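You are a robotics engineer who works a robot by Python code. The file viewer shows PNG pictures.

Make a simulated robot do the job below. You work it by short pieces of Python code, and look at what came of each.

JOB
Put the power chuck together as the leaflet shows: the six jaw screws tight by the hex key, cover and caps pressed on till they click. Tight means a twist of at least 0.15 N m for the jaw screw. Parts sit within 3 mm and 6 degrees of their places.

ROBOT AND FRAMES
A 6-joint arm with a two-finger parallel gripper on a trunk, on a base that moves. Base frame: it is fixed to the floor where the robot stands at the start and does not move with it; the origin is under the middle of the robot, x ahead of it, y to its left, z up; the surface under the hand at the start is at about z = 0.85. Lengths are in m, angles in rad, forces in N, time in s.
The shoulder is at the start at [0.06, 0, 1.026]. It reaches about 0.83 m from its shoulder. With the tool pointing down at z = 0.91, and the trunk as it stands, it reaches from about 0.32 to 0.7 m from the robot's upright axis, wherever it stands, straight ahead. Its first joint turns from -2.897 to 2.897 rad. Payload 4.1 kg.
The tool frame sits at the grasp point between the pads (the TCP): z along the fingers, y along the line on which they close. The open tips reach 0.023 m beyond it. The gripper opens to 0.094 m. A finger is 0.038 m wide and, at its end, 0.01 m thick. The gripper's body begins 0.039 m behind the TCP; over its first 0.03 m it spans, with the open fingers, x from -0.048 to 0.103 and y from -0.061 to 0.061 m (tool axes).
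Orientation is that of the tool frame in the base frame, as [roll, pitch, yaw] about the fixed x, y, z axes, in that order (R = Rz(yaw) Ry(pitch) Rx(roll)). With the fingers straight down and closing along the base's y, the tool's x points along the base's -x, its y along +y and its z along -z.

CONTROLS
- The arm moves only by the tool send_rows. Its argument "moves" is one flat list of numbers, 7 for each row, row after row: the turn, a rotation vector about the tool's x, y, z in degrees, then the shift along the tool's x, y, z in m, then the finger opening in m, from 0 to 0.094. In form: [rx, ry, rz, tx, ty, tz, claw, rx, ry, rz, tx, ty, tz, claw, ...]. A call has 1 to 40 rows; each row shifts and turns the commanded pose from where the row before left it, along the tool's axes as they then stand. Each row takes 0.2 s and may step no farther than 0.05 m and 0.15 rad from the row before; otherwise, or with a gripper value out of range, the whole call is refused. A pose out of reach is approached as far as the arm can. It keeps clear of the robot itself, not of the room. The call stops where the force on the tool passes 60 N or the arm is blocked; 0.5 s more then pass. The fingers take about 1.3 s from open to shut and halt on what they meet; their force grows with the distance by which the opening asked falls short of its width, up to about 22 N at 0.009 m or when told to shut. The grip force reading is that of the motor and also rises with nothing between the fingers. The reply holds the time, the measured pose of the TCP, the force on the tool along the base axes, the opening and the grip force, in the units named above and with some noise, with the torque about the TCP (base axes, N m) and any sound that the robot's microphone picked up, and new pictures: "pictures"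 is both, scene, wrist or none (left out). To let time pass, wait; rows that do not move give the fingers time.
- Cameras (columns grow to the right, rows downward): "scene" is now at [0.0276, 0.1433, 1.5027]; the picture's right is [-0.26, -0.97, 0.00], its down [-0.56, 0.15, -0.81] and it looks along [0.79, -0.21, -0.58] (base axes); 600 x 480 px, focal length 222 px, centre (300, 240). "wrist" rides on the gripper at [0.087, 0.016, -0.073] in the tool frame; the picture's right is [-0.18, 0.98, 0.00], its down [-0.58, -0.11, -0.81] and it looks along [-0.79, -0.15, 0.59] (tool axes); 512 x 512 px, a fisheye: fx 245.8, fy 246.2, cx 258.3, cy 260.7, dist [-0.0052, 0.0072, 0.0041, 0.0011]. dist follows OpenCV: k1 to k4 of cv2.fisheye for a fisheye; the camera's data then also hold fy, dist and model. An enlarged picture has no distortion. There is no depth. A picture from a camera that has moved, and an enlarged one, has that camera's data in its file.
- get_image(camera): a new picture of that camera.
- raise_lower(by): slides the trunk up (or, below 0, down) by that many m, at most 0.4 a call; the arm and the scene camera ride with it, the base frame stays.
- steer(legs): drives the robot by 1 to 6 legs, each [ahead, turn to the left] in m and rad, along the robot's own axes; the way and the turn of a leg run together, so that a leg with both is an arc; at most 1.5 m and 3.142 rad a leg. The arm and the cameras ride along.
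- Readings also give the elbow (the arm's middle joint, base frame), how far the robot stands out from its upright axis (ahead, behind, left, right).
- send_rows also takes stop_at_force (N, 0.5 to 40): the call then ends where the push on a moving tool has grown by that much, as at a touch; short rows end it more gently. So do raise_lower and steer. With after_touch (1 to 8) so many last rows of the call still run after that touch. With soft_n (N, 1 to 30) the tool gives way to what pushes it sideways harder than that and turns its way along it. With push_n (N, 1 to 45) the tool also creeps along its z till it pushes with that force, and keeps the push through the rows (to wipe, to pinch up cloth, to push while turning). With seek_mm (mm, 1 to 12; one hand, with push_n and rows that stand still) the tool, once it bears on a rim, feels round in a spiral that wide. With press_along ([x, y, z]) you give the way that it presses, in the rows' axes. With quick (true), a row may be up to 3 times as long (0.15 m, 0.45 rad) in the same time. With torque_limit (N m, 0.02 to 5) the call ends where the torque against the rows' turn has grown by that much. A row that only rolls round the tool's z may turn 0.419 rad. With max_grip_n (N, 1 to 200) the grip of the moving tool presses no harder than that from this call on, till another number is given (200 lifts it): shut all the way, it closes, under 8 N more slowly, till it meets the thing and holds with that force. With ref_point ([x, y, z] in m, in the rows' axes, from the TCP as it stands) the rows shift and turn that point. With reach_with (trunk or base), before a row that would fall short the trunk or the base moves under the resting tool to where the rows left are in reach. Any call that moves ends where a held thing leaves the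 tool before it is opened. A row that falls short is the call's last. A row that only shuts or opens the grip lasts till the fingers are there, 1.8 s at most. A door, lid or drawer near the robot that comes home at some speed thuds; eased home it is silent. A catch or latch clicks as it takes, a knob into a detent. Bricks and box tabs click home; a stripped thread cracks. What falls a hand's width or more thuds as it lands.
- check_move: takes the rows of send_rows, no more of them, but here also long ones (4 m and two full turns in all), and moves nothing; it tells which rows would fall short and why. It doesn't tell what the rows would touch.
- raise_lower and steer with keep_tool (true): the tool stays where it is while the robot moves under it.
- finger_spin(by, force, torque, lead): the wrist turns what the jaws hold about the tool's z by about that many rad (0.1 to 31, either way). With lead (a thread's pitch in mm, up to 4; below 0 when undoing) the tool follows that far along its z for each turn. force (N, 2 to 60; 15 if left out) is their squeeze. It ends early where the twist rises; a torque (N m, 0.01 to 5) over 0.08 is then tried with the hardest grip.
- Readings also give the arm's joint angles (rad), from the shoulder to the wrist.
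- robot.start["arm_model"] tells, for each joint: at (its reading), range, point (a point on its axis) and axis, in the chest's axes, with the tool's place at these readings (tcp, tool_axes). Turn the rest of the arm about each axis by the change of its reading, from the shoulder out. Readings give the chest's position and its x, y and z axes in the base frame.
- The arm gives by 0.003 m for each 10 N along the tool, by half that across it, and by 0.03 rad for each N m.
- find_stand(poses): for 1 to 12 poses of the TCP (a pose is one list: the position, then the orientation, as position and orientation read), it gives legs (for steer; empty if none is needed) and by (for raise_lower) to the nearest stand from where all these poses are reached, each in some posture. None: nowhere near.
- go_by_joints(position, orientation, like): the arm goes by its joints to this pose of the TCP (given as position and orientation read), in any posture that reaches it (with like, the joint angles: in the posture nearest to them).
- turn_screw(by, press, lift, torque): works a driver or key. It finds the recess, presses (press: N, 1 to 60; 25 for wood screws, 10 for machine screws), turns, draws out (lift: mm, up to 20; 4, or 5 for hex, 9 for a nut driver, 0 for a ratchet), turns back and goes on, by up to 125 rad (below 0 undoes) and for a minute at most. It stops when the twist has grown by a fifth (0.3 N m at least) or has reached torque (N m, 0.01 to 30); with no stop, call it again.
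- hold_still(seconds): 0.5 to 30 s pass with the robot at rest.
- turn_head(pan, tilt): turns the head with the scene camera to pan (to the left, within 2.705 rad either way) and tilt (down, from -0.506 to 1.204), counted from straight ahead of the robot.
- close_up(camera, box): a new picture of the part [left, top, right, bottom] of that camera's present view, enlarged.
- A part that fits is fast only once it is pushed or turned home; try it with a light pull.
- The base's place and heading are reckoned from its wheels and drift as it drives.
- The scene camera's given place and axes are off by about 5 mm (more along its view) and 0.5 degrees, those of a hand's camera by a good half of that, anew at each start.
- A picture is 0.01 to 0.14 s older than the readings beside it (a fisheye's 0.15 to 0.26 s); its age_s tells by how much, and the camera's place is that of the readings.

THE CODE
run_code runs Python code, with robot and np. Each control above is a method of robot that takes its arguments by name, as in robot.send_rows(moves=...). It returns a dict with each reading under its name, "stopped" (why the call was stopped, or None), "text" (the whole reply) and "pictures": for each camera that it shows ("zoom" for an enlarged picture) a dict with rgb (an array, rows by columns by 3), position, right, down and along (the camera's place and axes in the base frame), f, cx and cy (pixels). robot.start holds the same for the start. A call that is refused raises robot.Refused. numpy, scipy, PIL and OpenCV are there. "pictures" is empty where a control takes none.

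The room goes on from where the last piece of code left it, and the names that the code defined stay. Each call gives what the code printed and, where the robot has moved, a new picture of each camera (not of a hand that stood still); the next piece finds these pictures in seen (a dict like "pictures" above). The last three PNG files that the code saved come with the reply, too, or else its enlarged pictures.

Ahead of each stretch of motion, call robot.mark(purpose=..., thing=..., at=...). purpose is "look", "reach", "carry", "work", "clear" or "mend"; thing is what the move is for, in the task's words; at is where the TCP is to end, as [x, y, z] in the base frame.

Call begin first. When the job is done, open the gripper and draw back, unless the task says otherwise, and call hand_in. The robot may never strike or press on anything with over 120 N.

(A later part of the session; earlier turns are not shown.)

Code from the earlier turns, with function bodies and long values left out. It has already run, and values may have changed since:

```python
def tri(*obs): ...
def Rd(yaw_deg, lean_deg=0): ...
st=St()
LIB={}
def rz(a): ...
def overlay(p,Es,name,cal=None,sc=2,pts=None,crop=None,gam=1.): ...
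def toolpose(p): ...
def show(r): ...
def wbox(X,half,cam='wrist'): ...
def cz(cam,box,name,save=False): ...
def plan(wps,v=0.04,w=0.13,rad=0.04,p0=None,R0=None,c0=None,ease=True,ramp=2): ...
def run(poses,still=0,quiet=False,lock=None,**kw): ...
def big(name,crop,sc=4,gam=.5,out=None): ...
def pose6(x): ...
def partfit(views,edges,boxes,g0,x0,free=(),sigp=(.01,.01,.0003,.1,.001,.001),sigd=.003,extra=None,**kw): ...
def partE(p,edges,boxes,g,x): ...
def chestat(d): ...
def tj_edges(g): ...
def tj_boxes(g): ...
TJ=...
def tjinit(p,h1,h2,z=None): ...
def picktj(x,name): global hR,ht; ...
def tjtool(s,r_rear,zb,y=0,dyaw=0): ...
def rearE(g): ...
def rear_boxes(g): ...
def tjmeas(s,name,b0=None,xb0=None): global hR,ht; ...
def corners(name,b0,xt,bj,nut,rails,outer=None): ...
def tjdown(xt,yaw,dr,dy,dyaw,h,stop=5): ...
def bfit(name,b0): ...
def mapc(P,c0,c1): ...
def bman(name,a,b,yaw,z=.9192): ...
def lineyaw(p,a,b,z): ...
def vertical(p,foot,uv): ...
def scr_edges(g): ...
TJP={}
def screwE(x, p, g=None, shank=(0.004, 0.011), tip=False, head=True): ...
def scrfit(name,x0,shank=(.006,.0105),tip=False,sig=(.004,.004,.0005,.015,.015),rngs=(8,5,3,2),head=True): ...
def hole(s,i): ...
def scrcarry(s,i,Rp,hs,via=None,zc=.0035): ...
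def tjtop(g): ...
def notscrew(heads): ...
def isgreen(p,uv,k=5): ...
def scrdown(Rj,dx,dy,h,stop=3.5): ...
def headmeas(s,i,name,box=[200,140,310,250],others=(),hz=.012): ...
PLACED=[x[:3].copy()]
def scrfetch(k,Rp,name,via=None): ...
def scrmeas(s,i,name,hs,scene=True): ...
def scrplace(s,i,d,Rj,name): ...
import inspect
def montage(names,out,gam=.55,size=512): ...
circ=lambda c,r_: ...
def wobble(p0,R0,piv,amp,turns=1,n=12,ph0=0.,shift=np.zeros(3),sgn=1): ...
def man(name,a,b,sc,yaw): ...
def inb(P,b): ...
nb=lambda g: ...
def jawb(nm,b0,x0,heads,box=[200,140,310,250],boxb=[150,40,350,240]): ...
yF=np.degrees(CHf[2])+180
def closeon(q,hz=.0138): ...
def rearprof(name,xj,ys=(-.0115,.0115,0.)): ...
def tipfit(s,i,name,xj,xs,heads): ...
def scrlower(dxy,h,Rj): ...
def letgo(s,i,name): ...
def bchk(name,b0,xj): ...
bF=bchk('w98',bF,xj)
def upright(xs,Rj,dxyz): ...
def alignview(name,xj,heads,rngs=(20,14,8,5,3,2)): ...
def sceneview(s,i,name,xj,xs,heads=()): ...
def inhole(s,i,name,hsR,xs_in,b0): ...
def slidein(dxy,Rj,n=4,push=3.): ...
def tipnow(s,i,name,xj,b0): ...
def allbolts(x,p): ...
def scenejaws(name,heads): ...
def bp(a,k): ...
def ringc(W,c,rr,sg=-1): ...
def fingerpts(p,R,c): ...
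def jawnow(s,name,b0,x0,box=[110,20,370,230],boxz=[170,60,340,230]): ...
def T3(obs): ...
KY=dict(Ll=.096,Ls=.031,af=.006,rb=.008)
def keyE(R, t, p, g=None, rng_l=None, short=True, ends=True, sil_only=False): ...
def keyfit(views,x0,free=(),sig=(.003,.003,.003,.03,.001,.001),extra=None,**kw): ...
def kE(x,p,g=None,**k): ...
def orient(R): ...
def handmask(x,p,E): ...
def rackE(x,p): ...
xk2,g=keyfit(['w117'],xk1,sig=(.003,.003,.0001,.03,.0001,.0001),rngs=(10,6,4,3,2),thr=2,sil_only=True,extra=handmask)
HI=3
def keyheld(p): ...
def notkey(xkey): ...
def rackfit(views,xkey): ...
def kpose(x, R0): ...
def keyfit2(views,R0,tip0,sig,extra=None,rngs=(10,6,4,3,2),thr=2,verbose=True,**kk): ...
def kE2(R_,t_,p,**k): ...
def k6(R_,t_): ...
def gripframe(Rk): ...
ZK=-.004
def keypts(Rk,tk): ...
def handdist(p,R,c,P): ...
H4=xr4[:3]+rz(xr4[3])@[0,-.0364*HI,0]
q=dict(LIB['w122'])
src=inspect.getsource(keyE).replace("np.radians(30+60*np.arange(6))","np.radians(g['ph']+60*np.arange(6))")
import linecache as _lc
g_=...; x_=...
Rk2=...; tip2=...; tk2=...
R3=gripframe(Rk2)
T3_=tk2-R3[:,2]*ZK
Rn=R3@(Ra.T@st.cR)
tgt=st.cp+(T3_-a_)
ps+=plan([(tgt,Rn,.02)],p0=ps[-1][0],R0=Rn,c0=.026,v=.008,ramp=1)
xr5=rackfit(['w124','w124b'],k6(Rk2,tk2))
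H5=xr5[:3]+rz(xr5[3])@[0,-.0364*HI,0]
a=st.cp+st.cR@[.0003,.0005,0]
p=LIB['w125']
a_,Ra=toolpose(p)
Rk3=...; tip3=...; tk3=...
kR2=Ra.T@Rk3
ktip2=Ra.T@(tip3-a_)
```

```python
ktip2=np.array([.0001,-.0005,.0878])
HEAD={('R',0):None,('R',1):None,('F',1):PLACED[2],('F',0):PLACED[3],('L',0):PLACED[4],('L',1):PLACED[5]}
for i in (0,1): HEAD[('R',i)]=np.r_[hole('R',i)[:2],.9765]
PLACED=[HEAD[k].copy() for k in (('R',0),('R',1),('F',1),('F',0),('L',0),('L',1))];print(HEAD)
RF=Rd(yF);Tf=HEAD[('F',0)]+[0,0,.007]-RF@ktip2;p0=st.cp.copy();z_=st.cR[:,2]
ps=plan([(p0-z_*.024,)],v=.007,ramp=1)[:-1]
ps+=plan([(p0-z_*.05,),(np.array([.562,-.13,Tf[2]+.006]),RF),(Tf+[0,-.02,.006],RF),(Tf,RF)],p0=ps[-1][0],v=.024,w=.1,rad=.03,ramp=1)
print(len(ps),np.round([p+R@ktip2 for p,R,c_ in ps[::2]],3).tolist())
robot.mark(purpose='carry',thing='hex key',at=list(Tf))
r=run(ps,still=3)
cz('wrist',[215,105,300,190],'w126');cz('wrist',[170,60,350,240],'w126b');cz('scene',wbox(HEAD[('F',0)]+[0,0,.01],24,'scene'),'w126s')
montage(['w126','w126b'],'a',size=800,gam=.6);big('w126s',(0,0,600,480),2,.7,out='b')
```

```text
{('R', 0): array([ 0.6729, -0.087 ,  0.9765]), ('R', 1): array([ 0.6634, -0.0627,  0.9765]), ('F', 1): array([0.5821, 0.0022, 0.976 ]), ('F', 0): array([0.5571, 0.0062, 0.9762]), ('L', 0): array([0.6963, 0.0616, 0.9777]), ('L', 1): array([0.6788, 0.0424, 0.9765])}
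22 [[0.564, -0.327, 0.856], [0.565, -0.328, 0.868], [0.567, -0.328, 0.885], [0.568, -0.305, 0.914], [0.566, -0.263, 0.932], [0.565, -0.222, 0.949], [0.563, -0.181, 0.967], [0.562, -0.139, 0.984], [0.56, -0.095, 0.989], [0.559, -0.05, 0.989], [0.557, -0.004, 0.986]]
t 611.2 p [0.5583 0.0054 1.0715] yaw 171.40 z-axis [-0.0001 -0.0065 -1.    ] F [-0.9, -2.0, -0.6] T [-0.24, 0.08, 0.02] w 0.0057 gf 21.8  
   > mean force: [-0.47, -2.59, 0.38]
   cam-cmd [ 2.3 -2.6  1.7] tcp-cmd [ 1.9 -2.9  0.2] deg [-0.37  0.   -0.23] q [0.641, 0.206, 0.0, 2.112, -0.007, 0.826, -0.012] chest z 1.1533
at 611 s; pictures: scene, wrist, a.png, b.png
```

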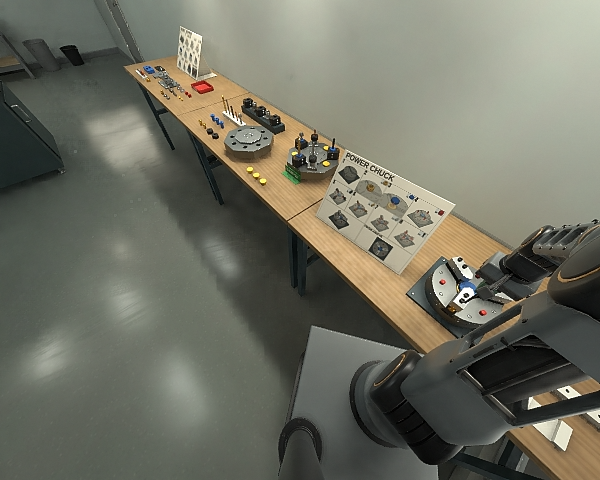

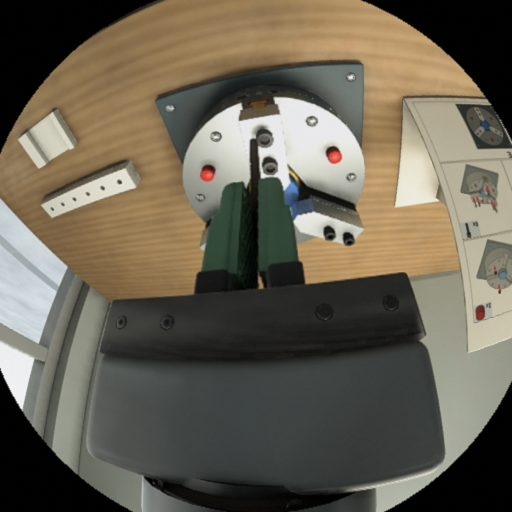

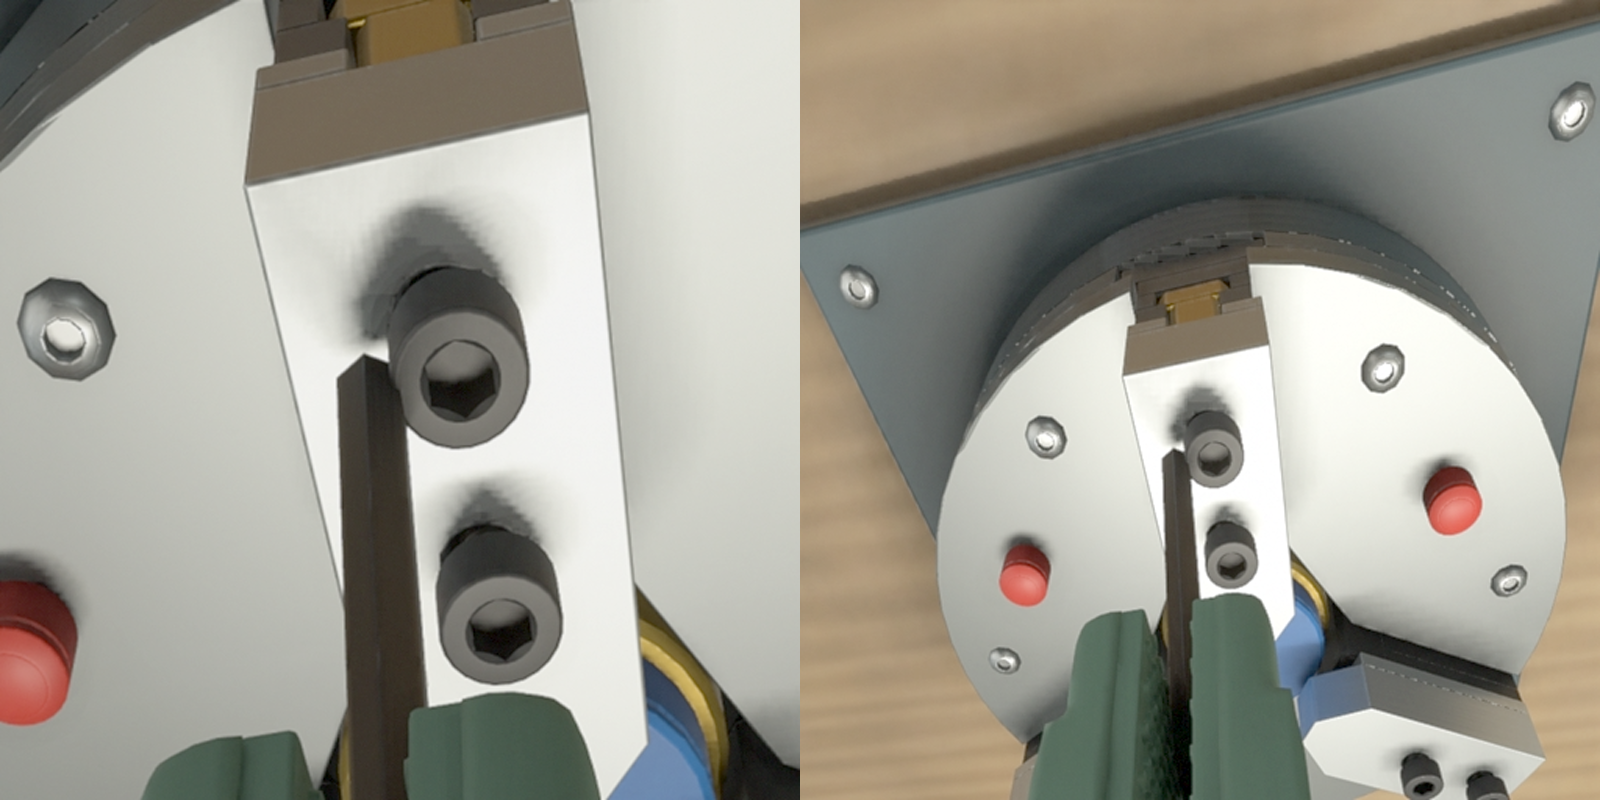

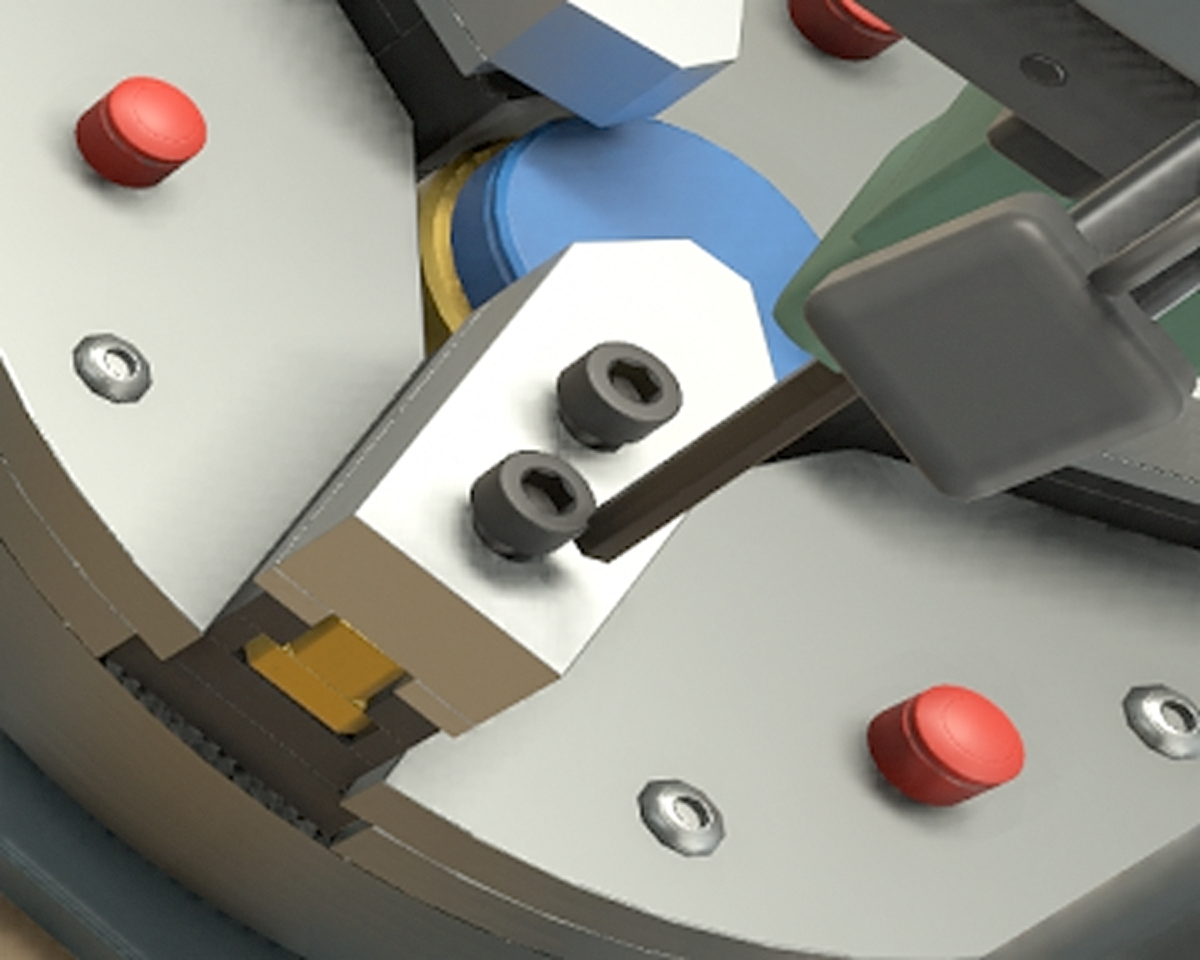

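```python
print(r['text'])
cz('wrist',[215,150,310,295],'w126f');big('w126f',(0,0,512,512),2,.4,out='c')
p=LIB['w126'];q=LIB['w126s']
bF2=bfit('w126b',bF);x0=TJP['F'].copy();x0[2]=bF2[2]+.0453-TJ['H']
heads=[HEAD[('F',0)],HEAD[('F',1)]]
xjF,_=partfit(['w126','w126b'],tjtop,tj_boxes,TJ,x0,rngs=(16,10,6,4,2),sigp=(.004,.004,.0004,.03,.001,.01),thr=1.5,extra=notscrew(heads))
R_,t_=pose6(xjF);print('jaw yaw %.2f'%np.degrees(xjF[3]-bF2[3]),[np.round(inb(t_+R_@[TJ[k],0,TJ['H']],bF2)*1e3,2) for k in ('x1','x2')])
va=alignview('w126s',xjF,heads);q=LIB[va]
X,e_=tri((p,372*.64,378*.64),(q,598/2,540/2));a_,Ra=toolpose(p);print(X,e_,'in tool',np.round((X-a_)@Ra*1e3,1))
Rk4,tk4,tip4=keyfit2(['w126',va],Ra@kR2,X,(.002,.002,.003,.06,.06,.05),rngs=(12,8,5,3,2),sil_only=True,short=False,rng_l=(.05,.0895))
print('tip in tool',np.round((tip4-a_)@Ra*1e3,2),'origin',np.round((tk4-a_)@Ra*1e3,2),'axis',Rk4[:,1]@Ra)
overlay(p,[kE2(Rk4,tk4,p),partE(p,tjtop,tj_boxes,TJ,xjF)],'a',sc=2,gam=.6);overlay(q,[kE2(Rk4,tk4,q),partE(q,tjtop,tj_boxes,TJ,xjF)],'b',sc=2,gam=.7)
```

```text
t: 611.2
position: [0.5591, 0.0038, 1.0712]
orientation: [-3.135, 0.0, 2.991]
contact_force: [-0.9, -2.0, -0.6]
mean force: [-0.47, -2.59, 0.38]
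torque: [-0.24, 0.08, 0.02]
gripper_width: 0.0057
gripper_force: 21.8
joint angles: [0.641, 0.206, 0.0, 2.112, -0.007, 0.826, -0.012]
elbow: [0.2914, 0.0511, 1.4508]
joints allow a turn about the tool's z of: [2.967, -2.967]
trunk travel left (down, up): [-0.583, 0.007]
robot x, y, heading: [0.1405, 0.0408, 0.476]
stands out: [0.414, 0.263, 0.294, 0.277]
chest position: [0.1403, 0.0386, 1.1533]
chest axes: [[0.8896, 0.4568, 0.0001], [-0.4568, 0.8896, 0.0002], [0.0, -0.0002, 1.0]]
head pan, tilt: [0.248, 0.948]
fit [0.569  0.0058 0.9167 2.9949 0.0473 0.0058] [80] med px 0.05
fit [ 0.5421  0.011   0.9334  2.9959 -0.0001  0.0047] [84, 88] med px 0.25
jaw yaw 0.06 [array([12.8 , -1.18, 44.7 ]), array([-13.25,  -1.21,  44.82])]
[0.5538 0.0028 0.9747] [9.567081224486338e-06, 9.567081224505244e-06] in tool [ 4.2 -2.6 96.7]
fit [ 0.5566  0.0015  0.9702 -0.0326  0.0145  0.0985] [61, 59] med px 0.26
tip in tool [  1.12  -3.42 101.27] origin [ 0.48 -0.13 10.14] axis [ 0.0071 -0.0361  0.9993]
at 611 s; pictures: c.png, a.png, b.png
```

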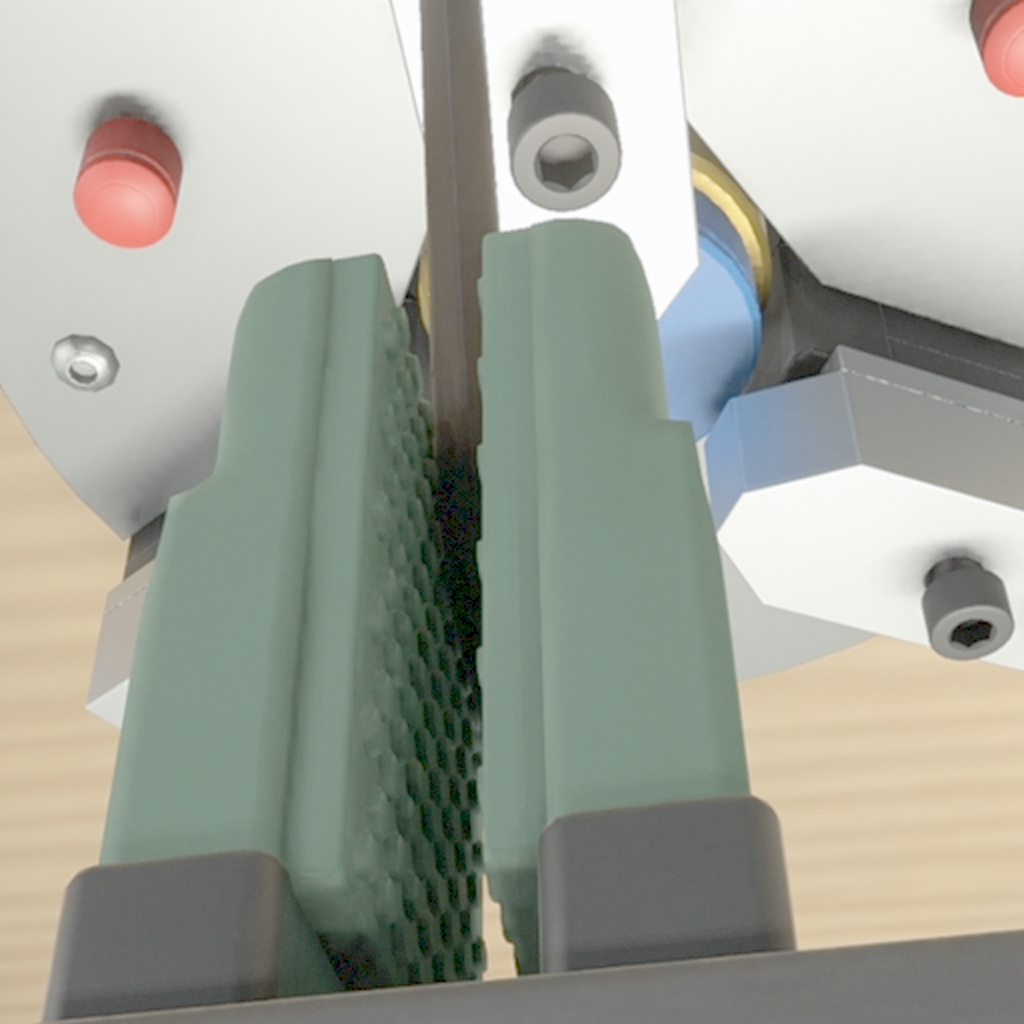

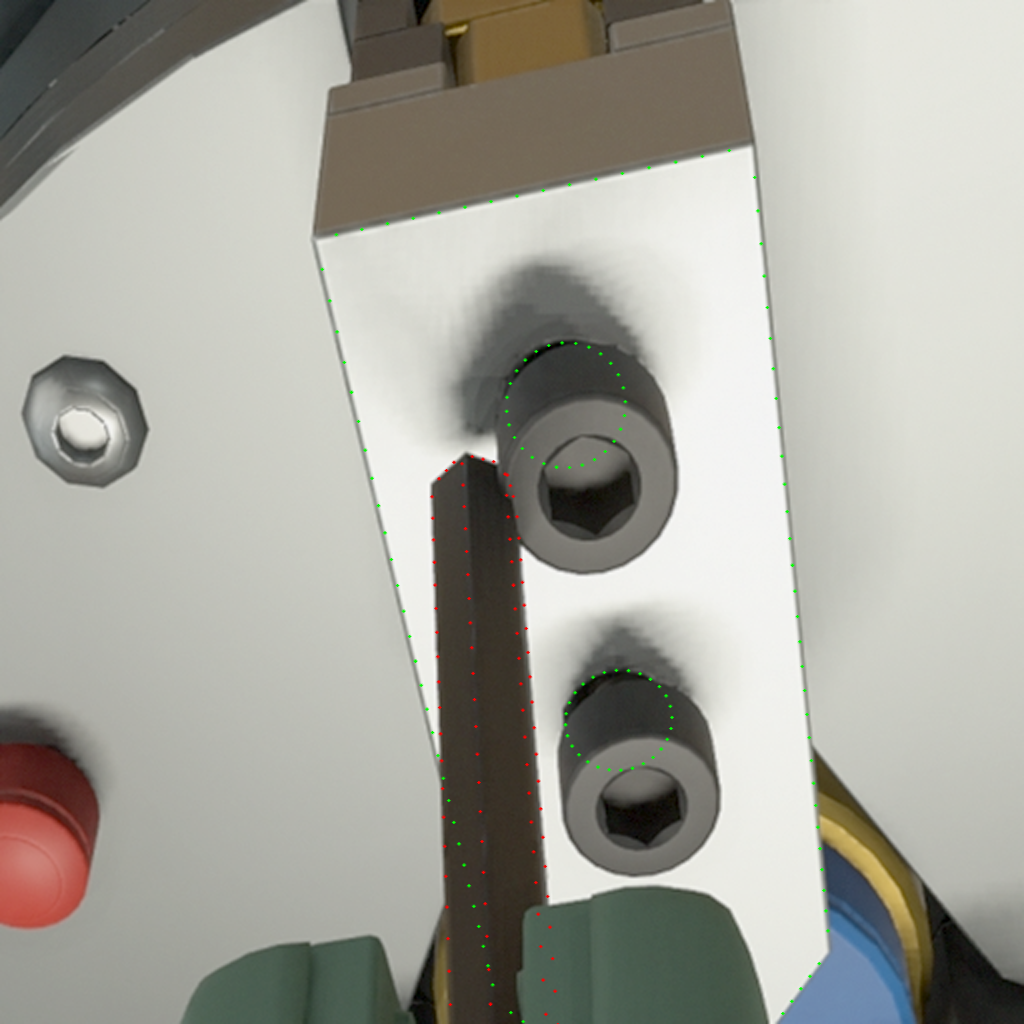

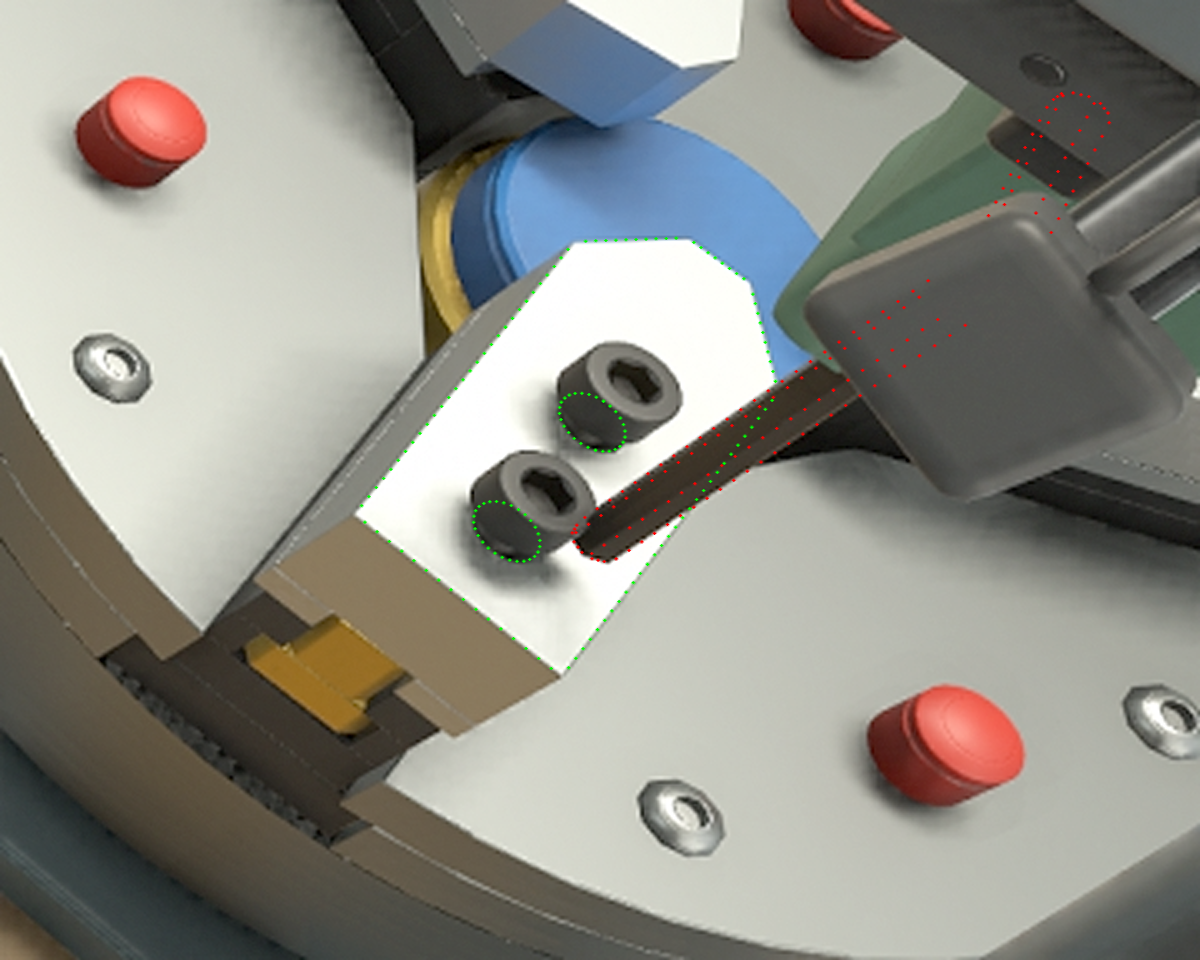

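```python
RjF=pose6(xjF)[0];p0=st.cp.copy();a=p0+RjF[:,1]*.0062
robot.mark(purpose='mend',thing='hex key',at=list(a-[0,0,.022]))
ps=plan([(a,)],v=.003,ramp=0);r=run(ps,still=3)
def keymeas(name,heads,s='F',b0=None,x0=None,tipT=None,show_=True):
    global xjN,bN
    cz('wrist',[215,105,300,190],name);cz('wrist',[170,60,350,240],name+'b');cz('scene',wbox(heads[0]+[0,0,.012],24,'scene'),name+'s');p=LIB[name];a_,Ra=toolpose(p)
    bN=bfit(name+'b',b0);x0=np.array(x0);x0[:3]+=bN[:3]-b0[:3];x0[2]=bN[2]+.045-TJ['H'];x0[4:]=0
    tipT=ktip2 if tipT is None else tipT;Rk_=Ra@kR2;tip_=a_+Ra@tipT;nk=notkey(k6(Rk_,tip_-Rk_[:,1]*KY['Ll']));ns=notscrew(heads)
    xjN,_=partfit([name,name+'b'],tjtop,tj_boxes,TJ,x0,rngs=(12,8,6,4,2),sigp=(.004,.004,.0004,.03,.001,.001),thr=1.5,extra=lambda x,p,E:ns(x,p,E)&nk(x,p,E),verbose=False)
    R_,t_=pose6(xjN);print('jaw yaw %.2f'%np.degrees(xjN[3]-bN[3]),[np.round(inb(t_+R_@[TJ[k],0,TJ['H']],bN)*1e3,2) for k in ('x1','x2')])
    va=alignview(name+'s',xjN,heads);q=LIB[va]
    Rk4,tk4,tip4=keyfit2([name,va],Rk_,tip_,(.002,.003,.003,.04,.04,.04),rngs=(20,14,8,5,3,2),sil_only=True,short=False,rng_l=(.045,.0895),verbose=False)
    print('tip in tool',np.round((tip4-a_)@Ra*1e3,2),'origin',np.round((tk4-a_)@Ra*1e3,2),'axis',Rk4[:,1]@Ra,'tip in jaw',np.round((tip4-t_)@R_*1e3-[0,0,TJ['H']*1e3],2))
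    if show_:
        overlay(p,[kE2(Rk4,tk4,p),partE(p,tjtop,tj_boxes,TJ,xjN)],'a',sc=2,gam=.6);overlay(q,[kE2(Rk4,tk4,q),partE(q,tjtop,tj_boxes,TJ,xjN)],'b',sc=2,gam=.7)
    return Rk4,tip4,a_,Ra
Rk4,tip4,a_,Ra=keymeas('w127',heads,b0=bF2,x0=xjF,tipT=np.array([.001,-.001,.101]))
```

```text
t 612.5 p [ 0.5574 -0.0008  1.0715] yaw 171.45 z-axis [ 0.0036  0.0018 -1.    ] F [0.6, -0.3, 0.2] T [-0.02, 0.02, 0.03] w 0.0056 gf 21.5  
   > mean force: [-0.23, -0.47, -0.15]
   cam-cmd [0.  0.8 0.7] tcp-cmd [-0.5  0.5  0.6] deg [ 0.21 -0.2  -0.12] q [0.66, 0.204, 0.0, 2.115, 0.003, 0.822, -0.037] chest z 1.1533
fit [0.5699 0.0047 0.917  2.9957 0.0473 0.0059] [80] med px 0.21
jaw yaw -0.01 [array([12.96, -0.4 , 44.62]), array([-13.09,  -0.4 ,  44.63])]
tip in tool [  0.78  -1.76 101.91] origin [-1.52 -0.45 10.75] axis [ 0.0252 -0.0144  0.9996] tip in jaw [-15.68   9.18   7.89]
at 613 s; pictures: scene, wrist, a.png, b.png
```

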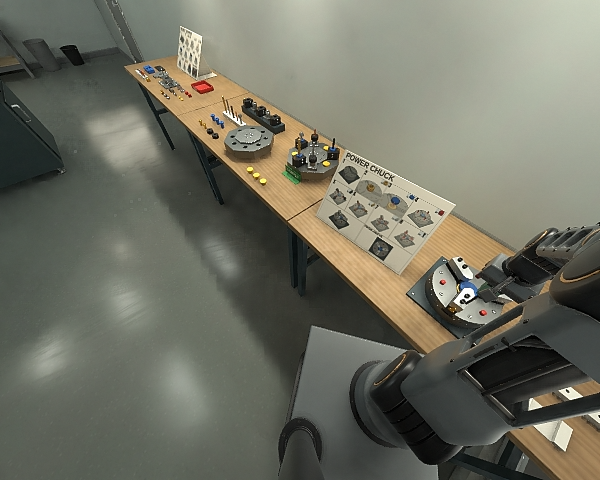

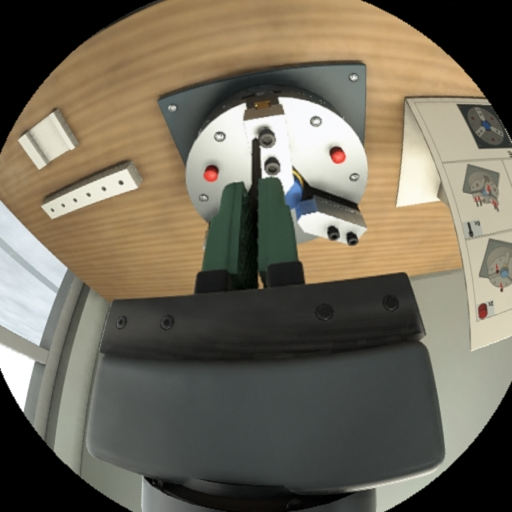

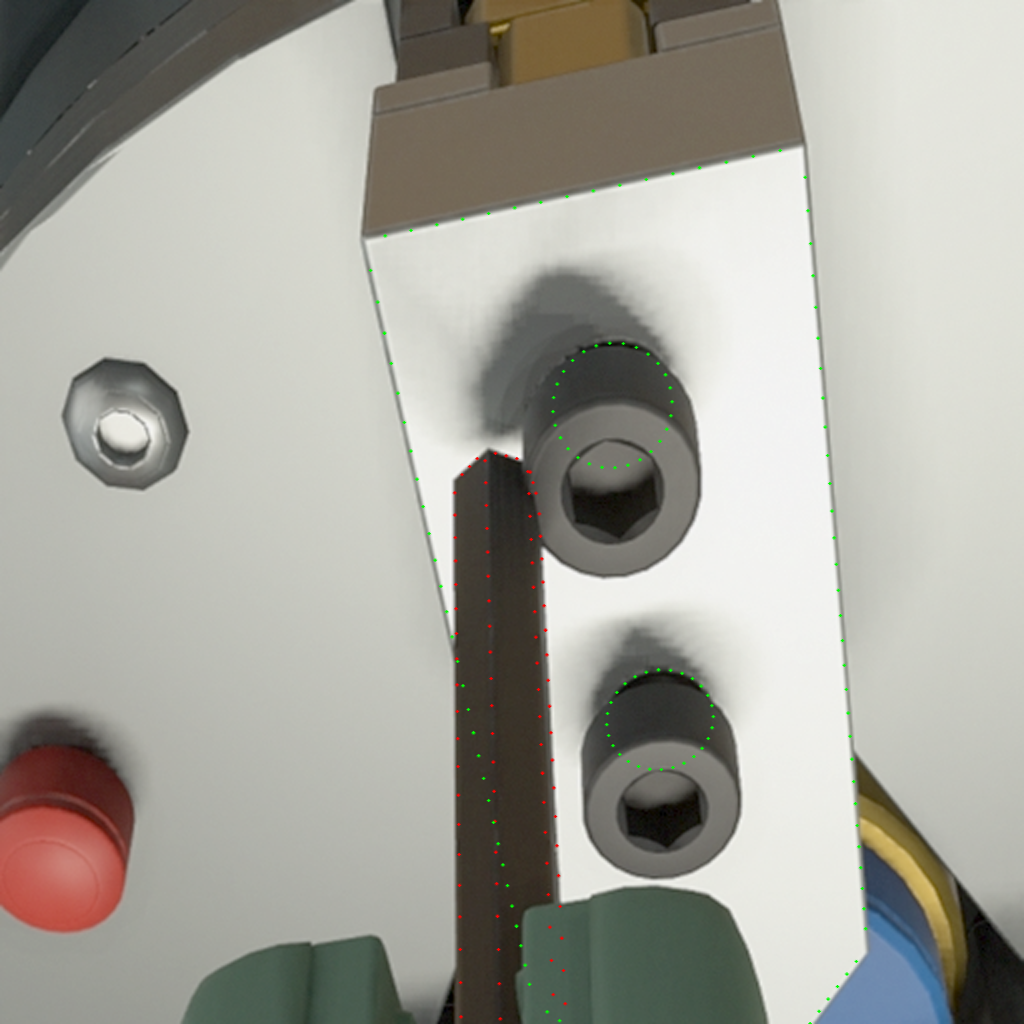

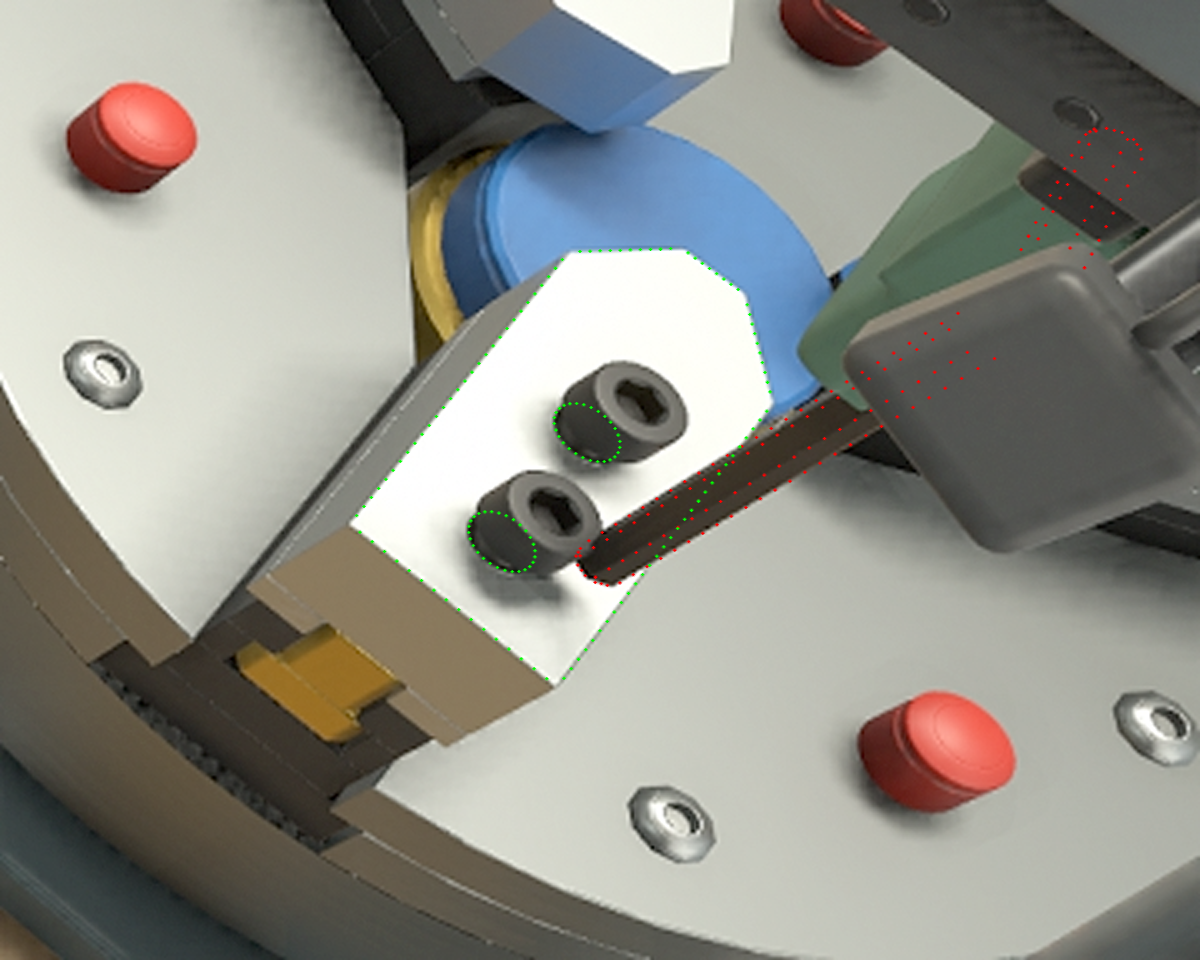

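```python
p0=st.cp.copy();a=p0+RjF[:,1]*.0015
ps=[(a+[0,0,-.002],st.cR,0.)]+plan([(a+[0,0,-.0105],)],p0=a+[0,0,-.002],v=.0015,ramp=0)
r=run(ps,stop_at_force=3);z1=st.m[2];print('touch after',p0[2]-z1)
assert r['stopped']
a=st.cp+[0,0,-.0003]
r=run([(a,st.cR,0.)]*6,max_grip_n=4)
cz('wrist',[215,105,300,190],'w128');big('w128',(0,0,512,512),2,.6,out='a')
```

```text
t 613.4 p [ 0.5573 -0.0011  1.071 ] yaw 171.37 z-axis [ 0.0032  0.0022 -1.    ] F [0.2, -0.6, 1.0] T [0.01, -0.01, 0.03] w 0.0056 gf 22.0 STOP: stopped in row 2: the force on the tool changed by as much as was asked; the commanded pose now lies on the row's line, as far along as the tool got
   cam-cmd [-0.3  0.4  9.7] tcp-cmd [-0.5  1.5 10.8] deg [ 0.24 -0.19 -0.2 ] q [0.661, 0.204, 0.0, 2.115, 0.005, 0.82, -0.038] chest z 1.1533
touch after 0.00022031328705174325
t 614.7 p [ 0.5573 -0.0011  1.0707] yaw 171.37 z-axis [ 0.0036  0.0007 -1.    ] F [-0.5, 0.3, -0.3] T [0.02, -0.03, -0.02] w 0.0061 gf 5.2  
   > mean force: [-0.19, 0.21, -0.18]
   cam-cmd [-1.  -1.   1.2] tcp-cmd [-1.6 -0.2  0.6] deg [ 0.15 -0.21 -0.2 ] q [0.663, 0.202, 0.0, 2.119, 0.005, 0.819, -0.042] chest z 1.1533
at 615 s; pictures: scene, wrist, a.png
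```

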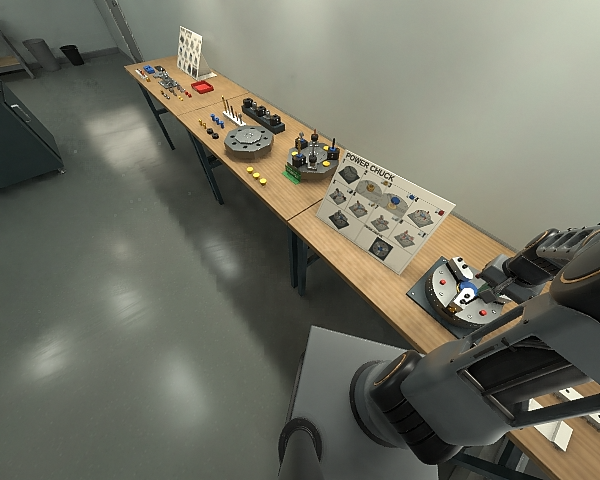

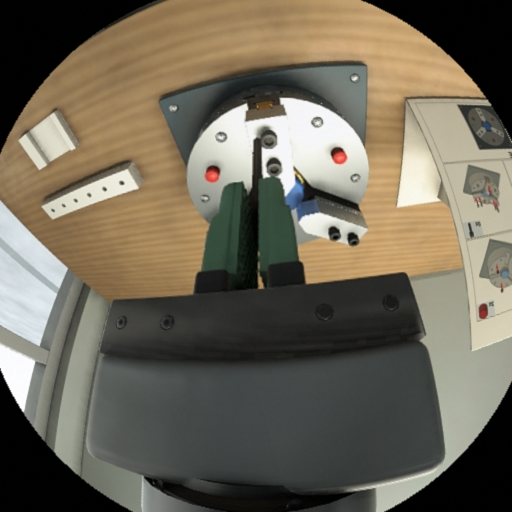

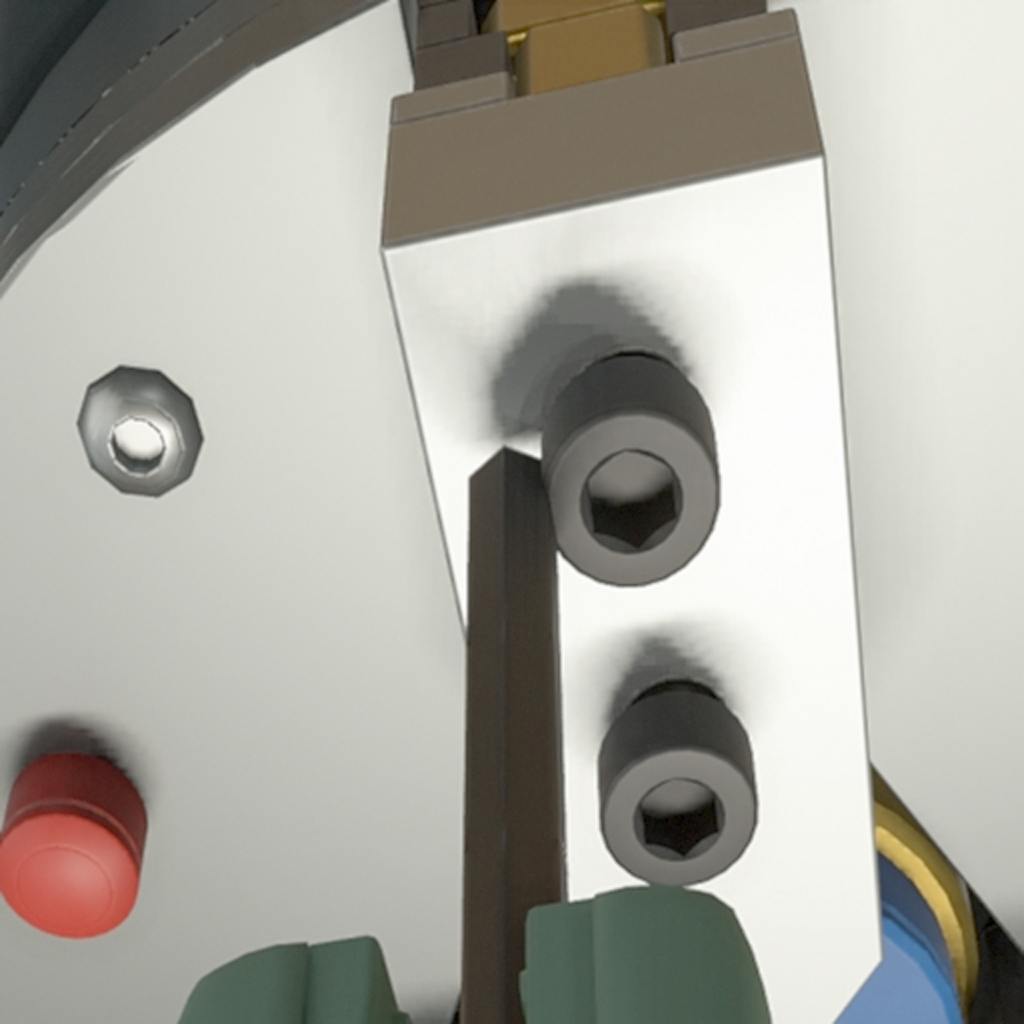

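```python
p0=st.cp.copy();a=p0+RjF@[.007,.0012,0]
ps=[(p0+RjF@[.001,.0012,0],st.cR,0.),(p0+RjF@[.004,.0015,0],st.cR,0.),(a+[0,0,-.001],st.cR,0.)]+plan([(a+[0,0,-.0105],)],p0=a+[0,0,-.001],v=.0016,ramp=0)
r=run(ps,stop_at_force=2.5);z1=st.m[2];print('touch after',p0[2]-z1)
r=robot.hold_still(seconds=.5);show(r)
Rk4,tip4,a_,Ra=keymeas('w129',heads,b0=bN,x0=xjN,tipT=np.array([.001,-.001,.101]))
```

```text
t 617.1 p [ 0.5502 -0.0013  1.0634] yaw 171.37 z-axis [ 0.0015  0.0015 -1.    ] F [-0.6, 0.1, 1.2] T [-0.06, 0.05, -0.04] w 0.0061 gf 4.7 STOP: stopped in row 9: the force on the tool changed by as much as was asked; the commanded pose now lies on the row's line, as far along as the tool got
   cam-cmd [-1.4 -0.7  3.6] tcp-cmd [-0.3 -1.   2.9] deg [ 0.2  -0.08 -0.2 ] q [0.665, 0.199, 0.0, 2.15, 0.005, 0.791, -0.044] chest z 1.1533
touch after 0.007281860305160537
t 617.6 p [ 0.5502 -0.0013  1.0634] yaw 171.37 z-axis [ 0.0015  0.0015 -1.    ] F [0.5, 0.1, -0.1] T [-0.01, 0.05, 0.02] w 0.0061 gf 5.0  
   > mean force: [0.21, -0.09, -0.04]
fit [0.5704 0.0051 0.917  2.9946 0.0473 0.0059] [80] med px 0.03
jaw yaw 0.07 [array([12.96, -0.33, 44.82]), array([-13.09,  -0.36,  44.82])]
tip in tool [  1.33  -0.14 101.05] origin [ 1.55 -0.18  9.85] axis [-0.0024  0.0005  1.    ] tip in jaw [-7.52  9.48  0.53]
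at 618 s; pictures: scene, wrist, a.png, b.png
```

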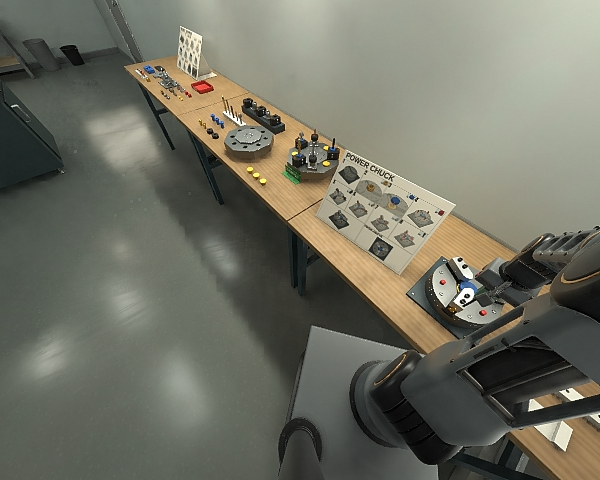

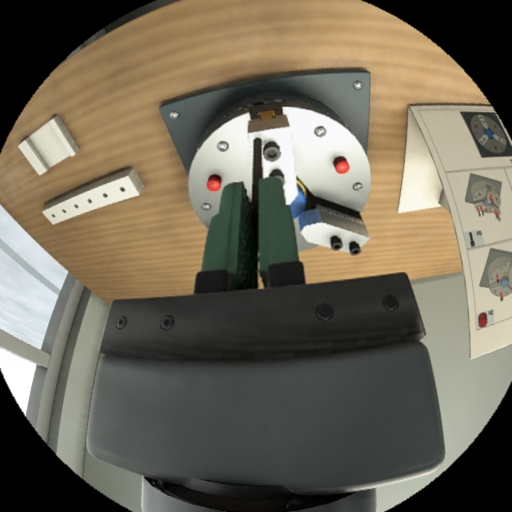

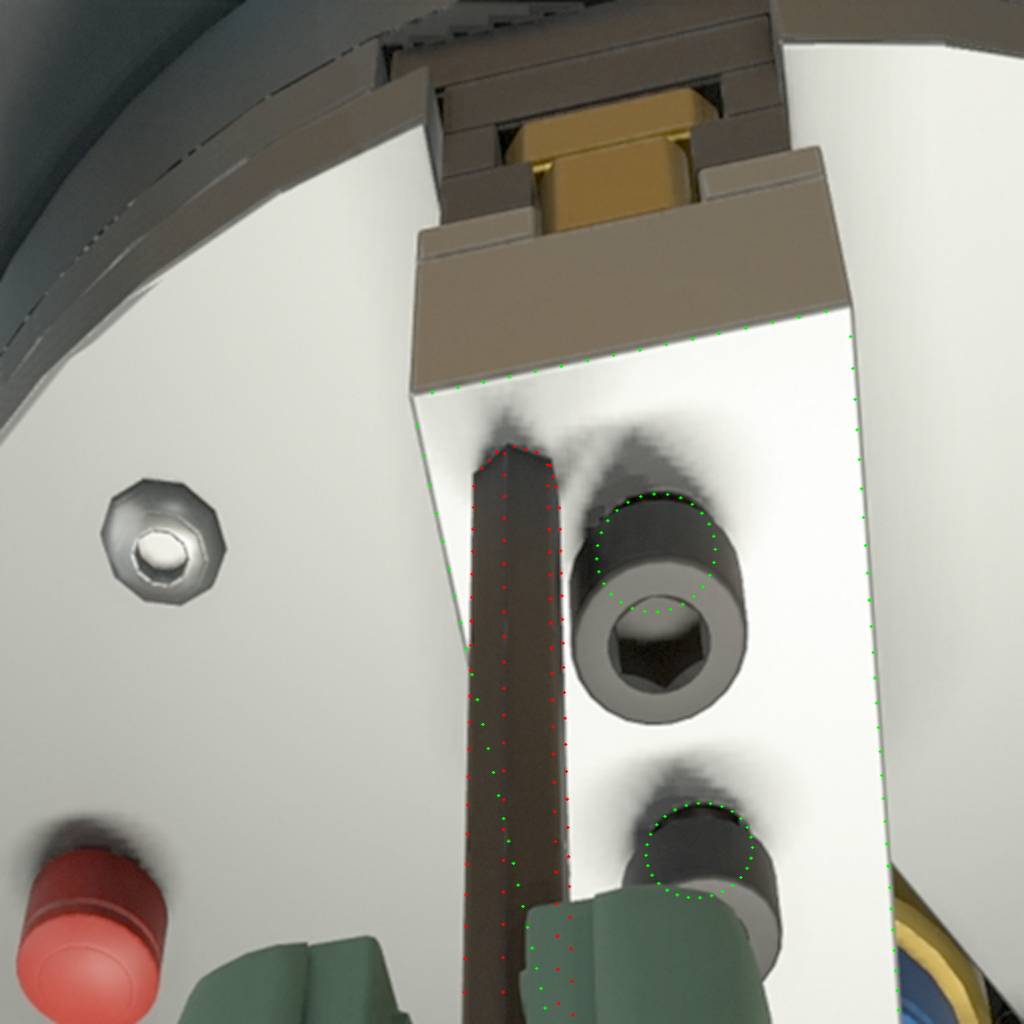

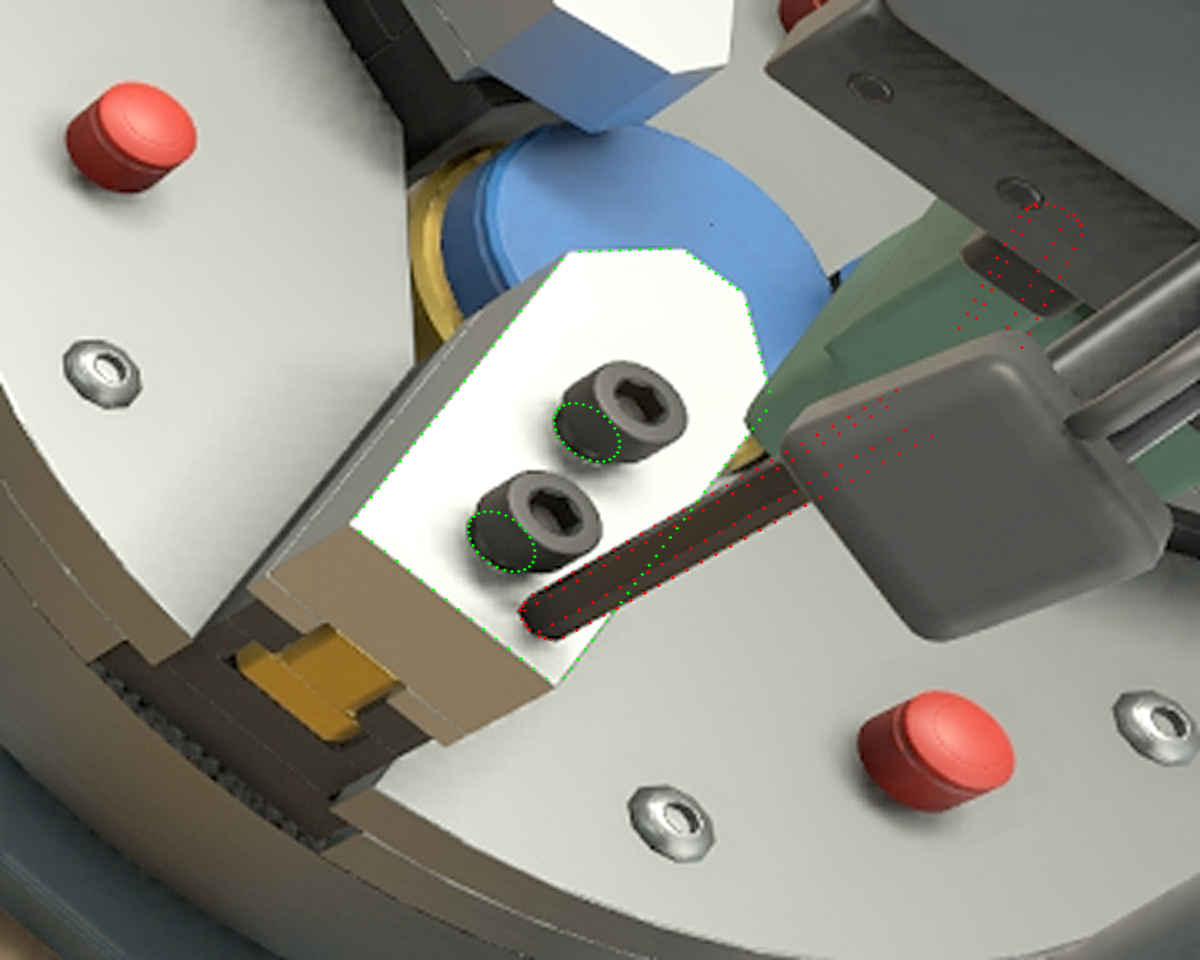

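```python
p0=st.cp.copy();z0=st.m[2]
ps=plan([(p0+st.cR[:,0]*.001+[0,0,-.0205],)],v=.003,ramp=1)
r=run(ps,still=2,stop_at_force=20);print('went',z0-st.m[2])
Rk4,tip4,a_,Ra=keymeas('w130',heads,b0=bN,x0=xjN,tipT=np.array([.0003,-.0002,.101-(z0-st.m[2])]))
```

```text
t 619.7 p [ 0.5492 -0.0011  1.0429] yaw 171.42 z-axis [ 0.0037  0.0018 -1.    ] F [-0.5, 0.3, 5.7] T [0.02, -0.06, 0.01] w 0.0057 gf 4.9  
   > mean force: [-0.1, -0.2, 5.5]
   cam-cmd [-1.1 -0.2  1.5] tcp-cmd [-0.2 -0.6  3.2] deg [ 0.21 -0.21 -0.14] q [0.667, 0.241, 0.0, 2.166, 0.005, 0.731, -0.045] chest z 1.1533
went 0.01815935983383299
fit [0.5697 0.0052 0.9155 2.9951 0.0473 0.0059] [80] med px 0.13
jaw yaw 0.00 [array([12.96, -0.34, 44.38]), array([-13.09,  -0.34,  44.38])]
tip in tool [ 1.81 -0.07 82.77] origin [ 1.28 -0.34 -8.42] axis [0.0059 0.003  1.    ] tip in jaw [-6.82  9.49  0.32]
at 620 s; pictures: scene, wrist, a.png, b.png
```

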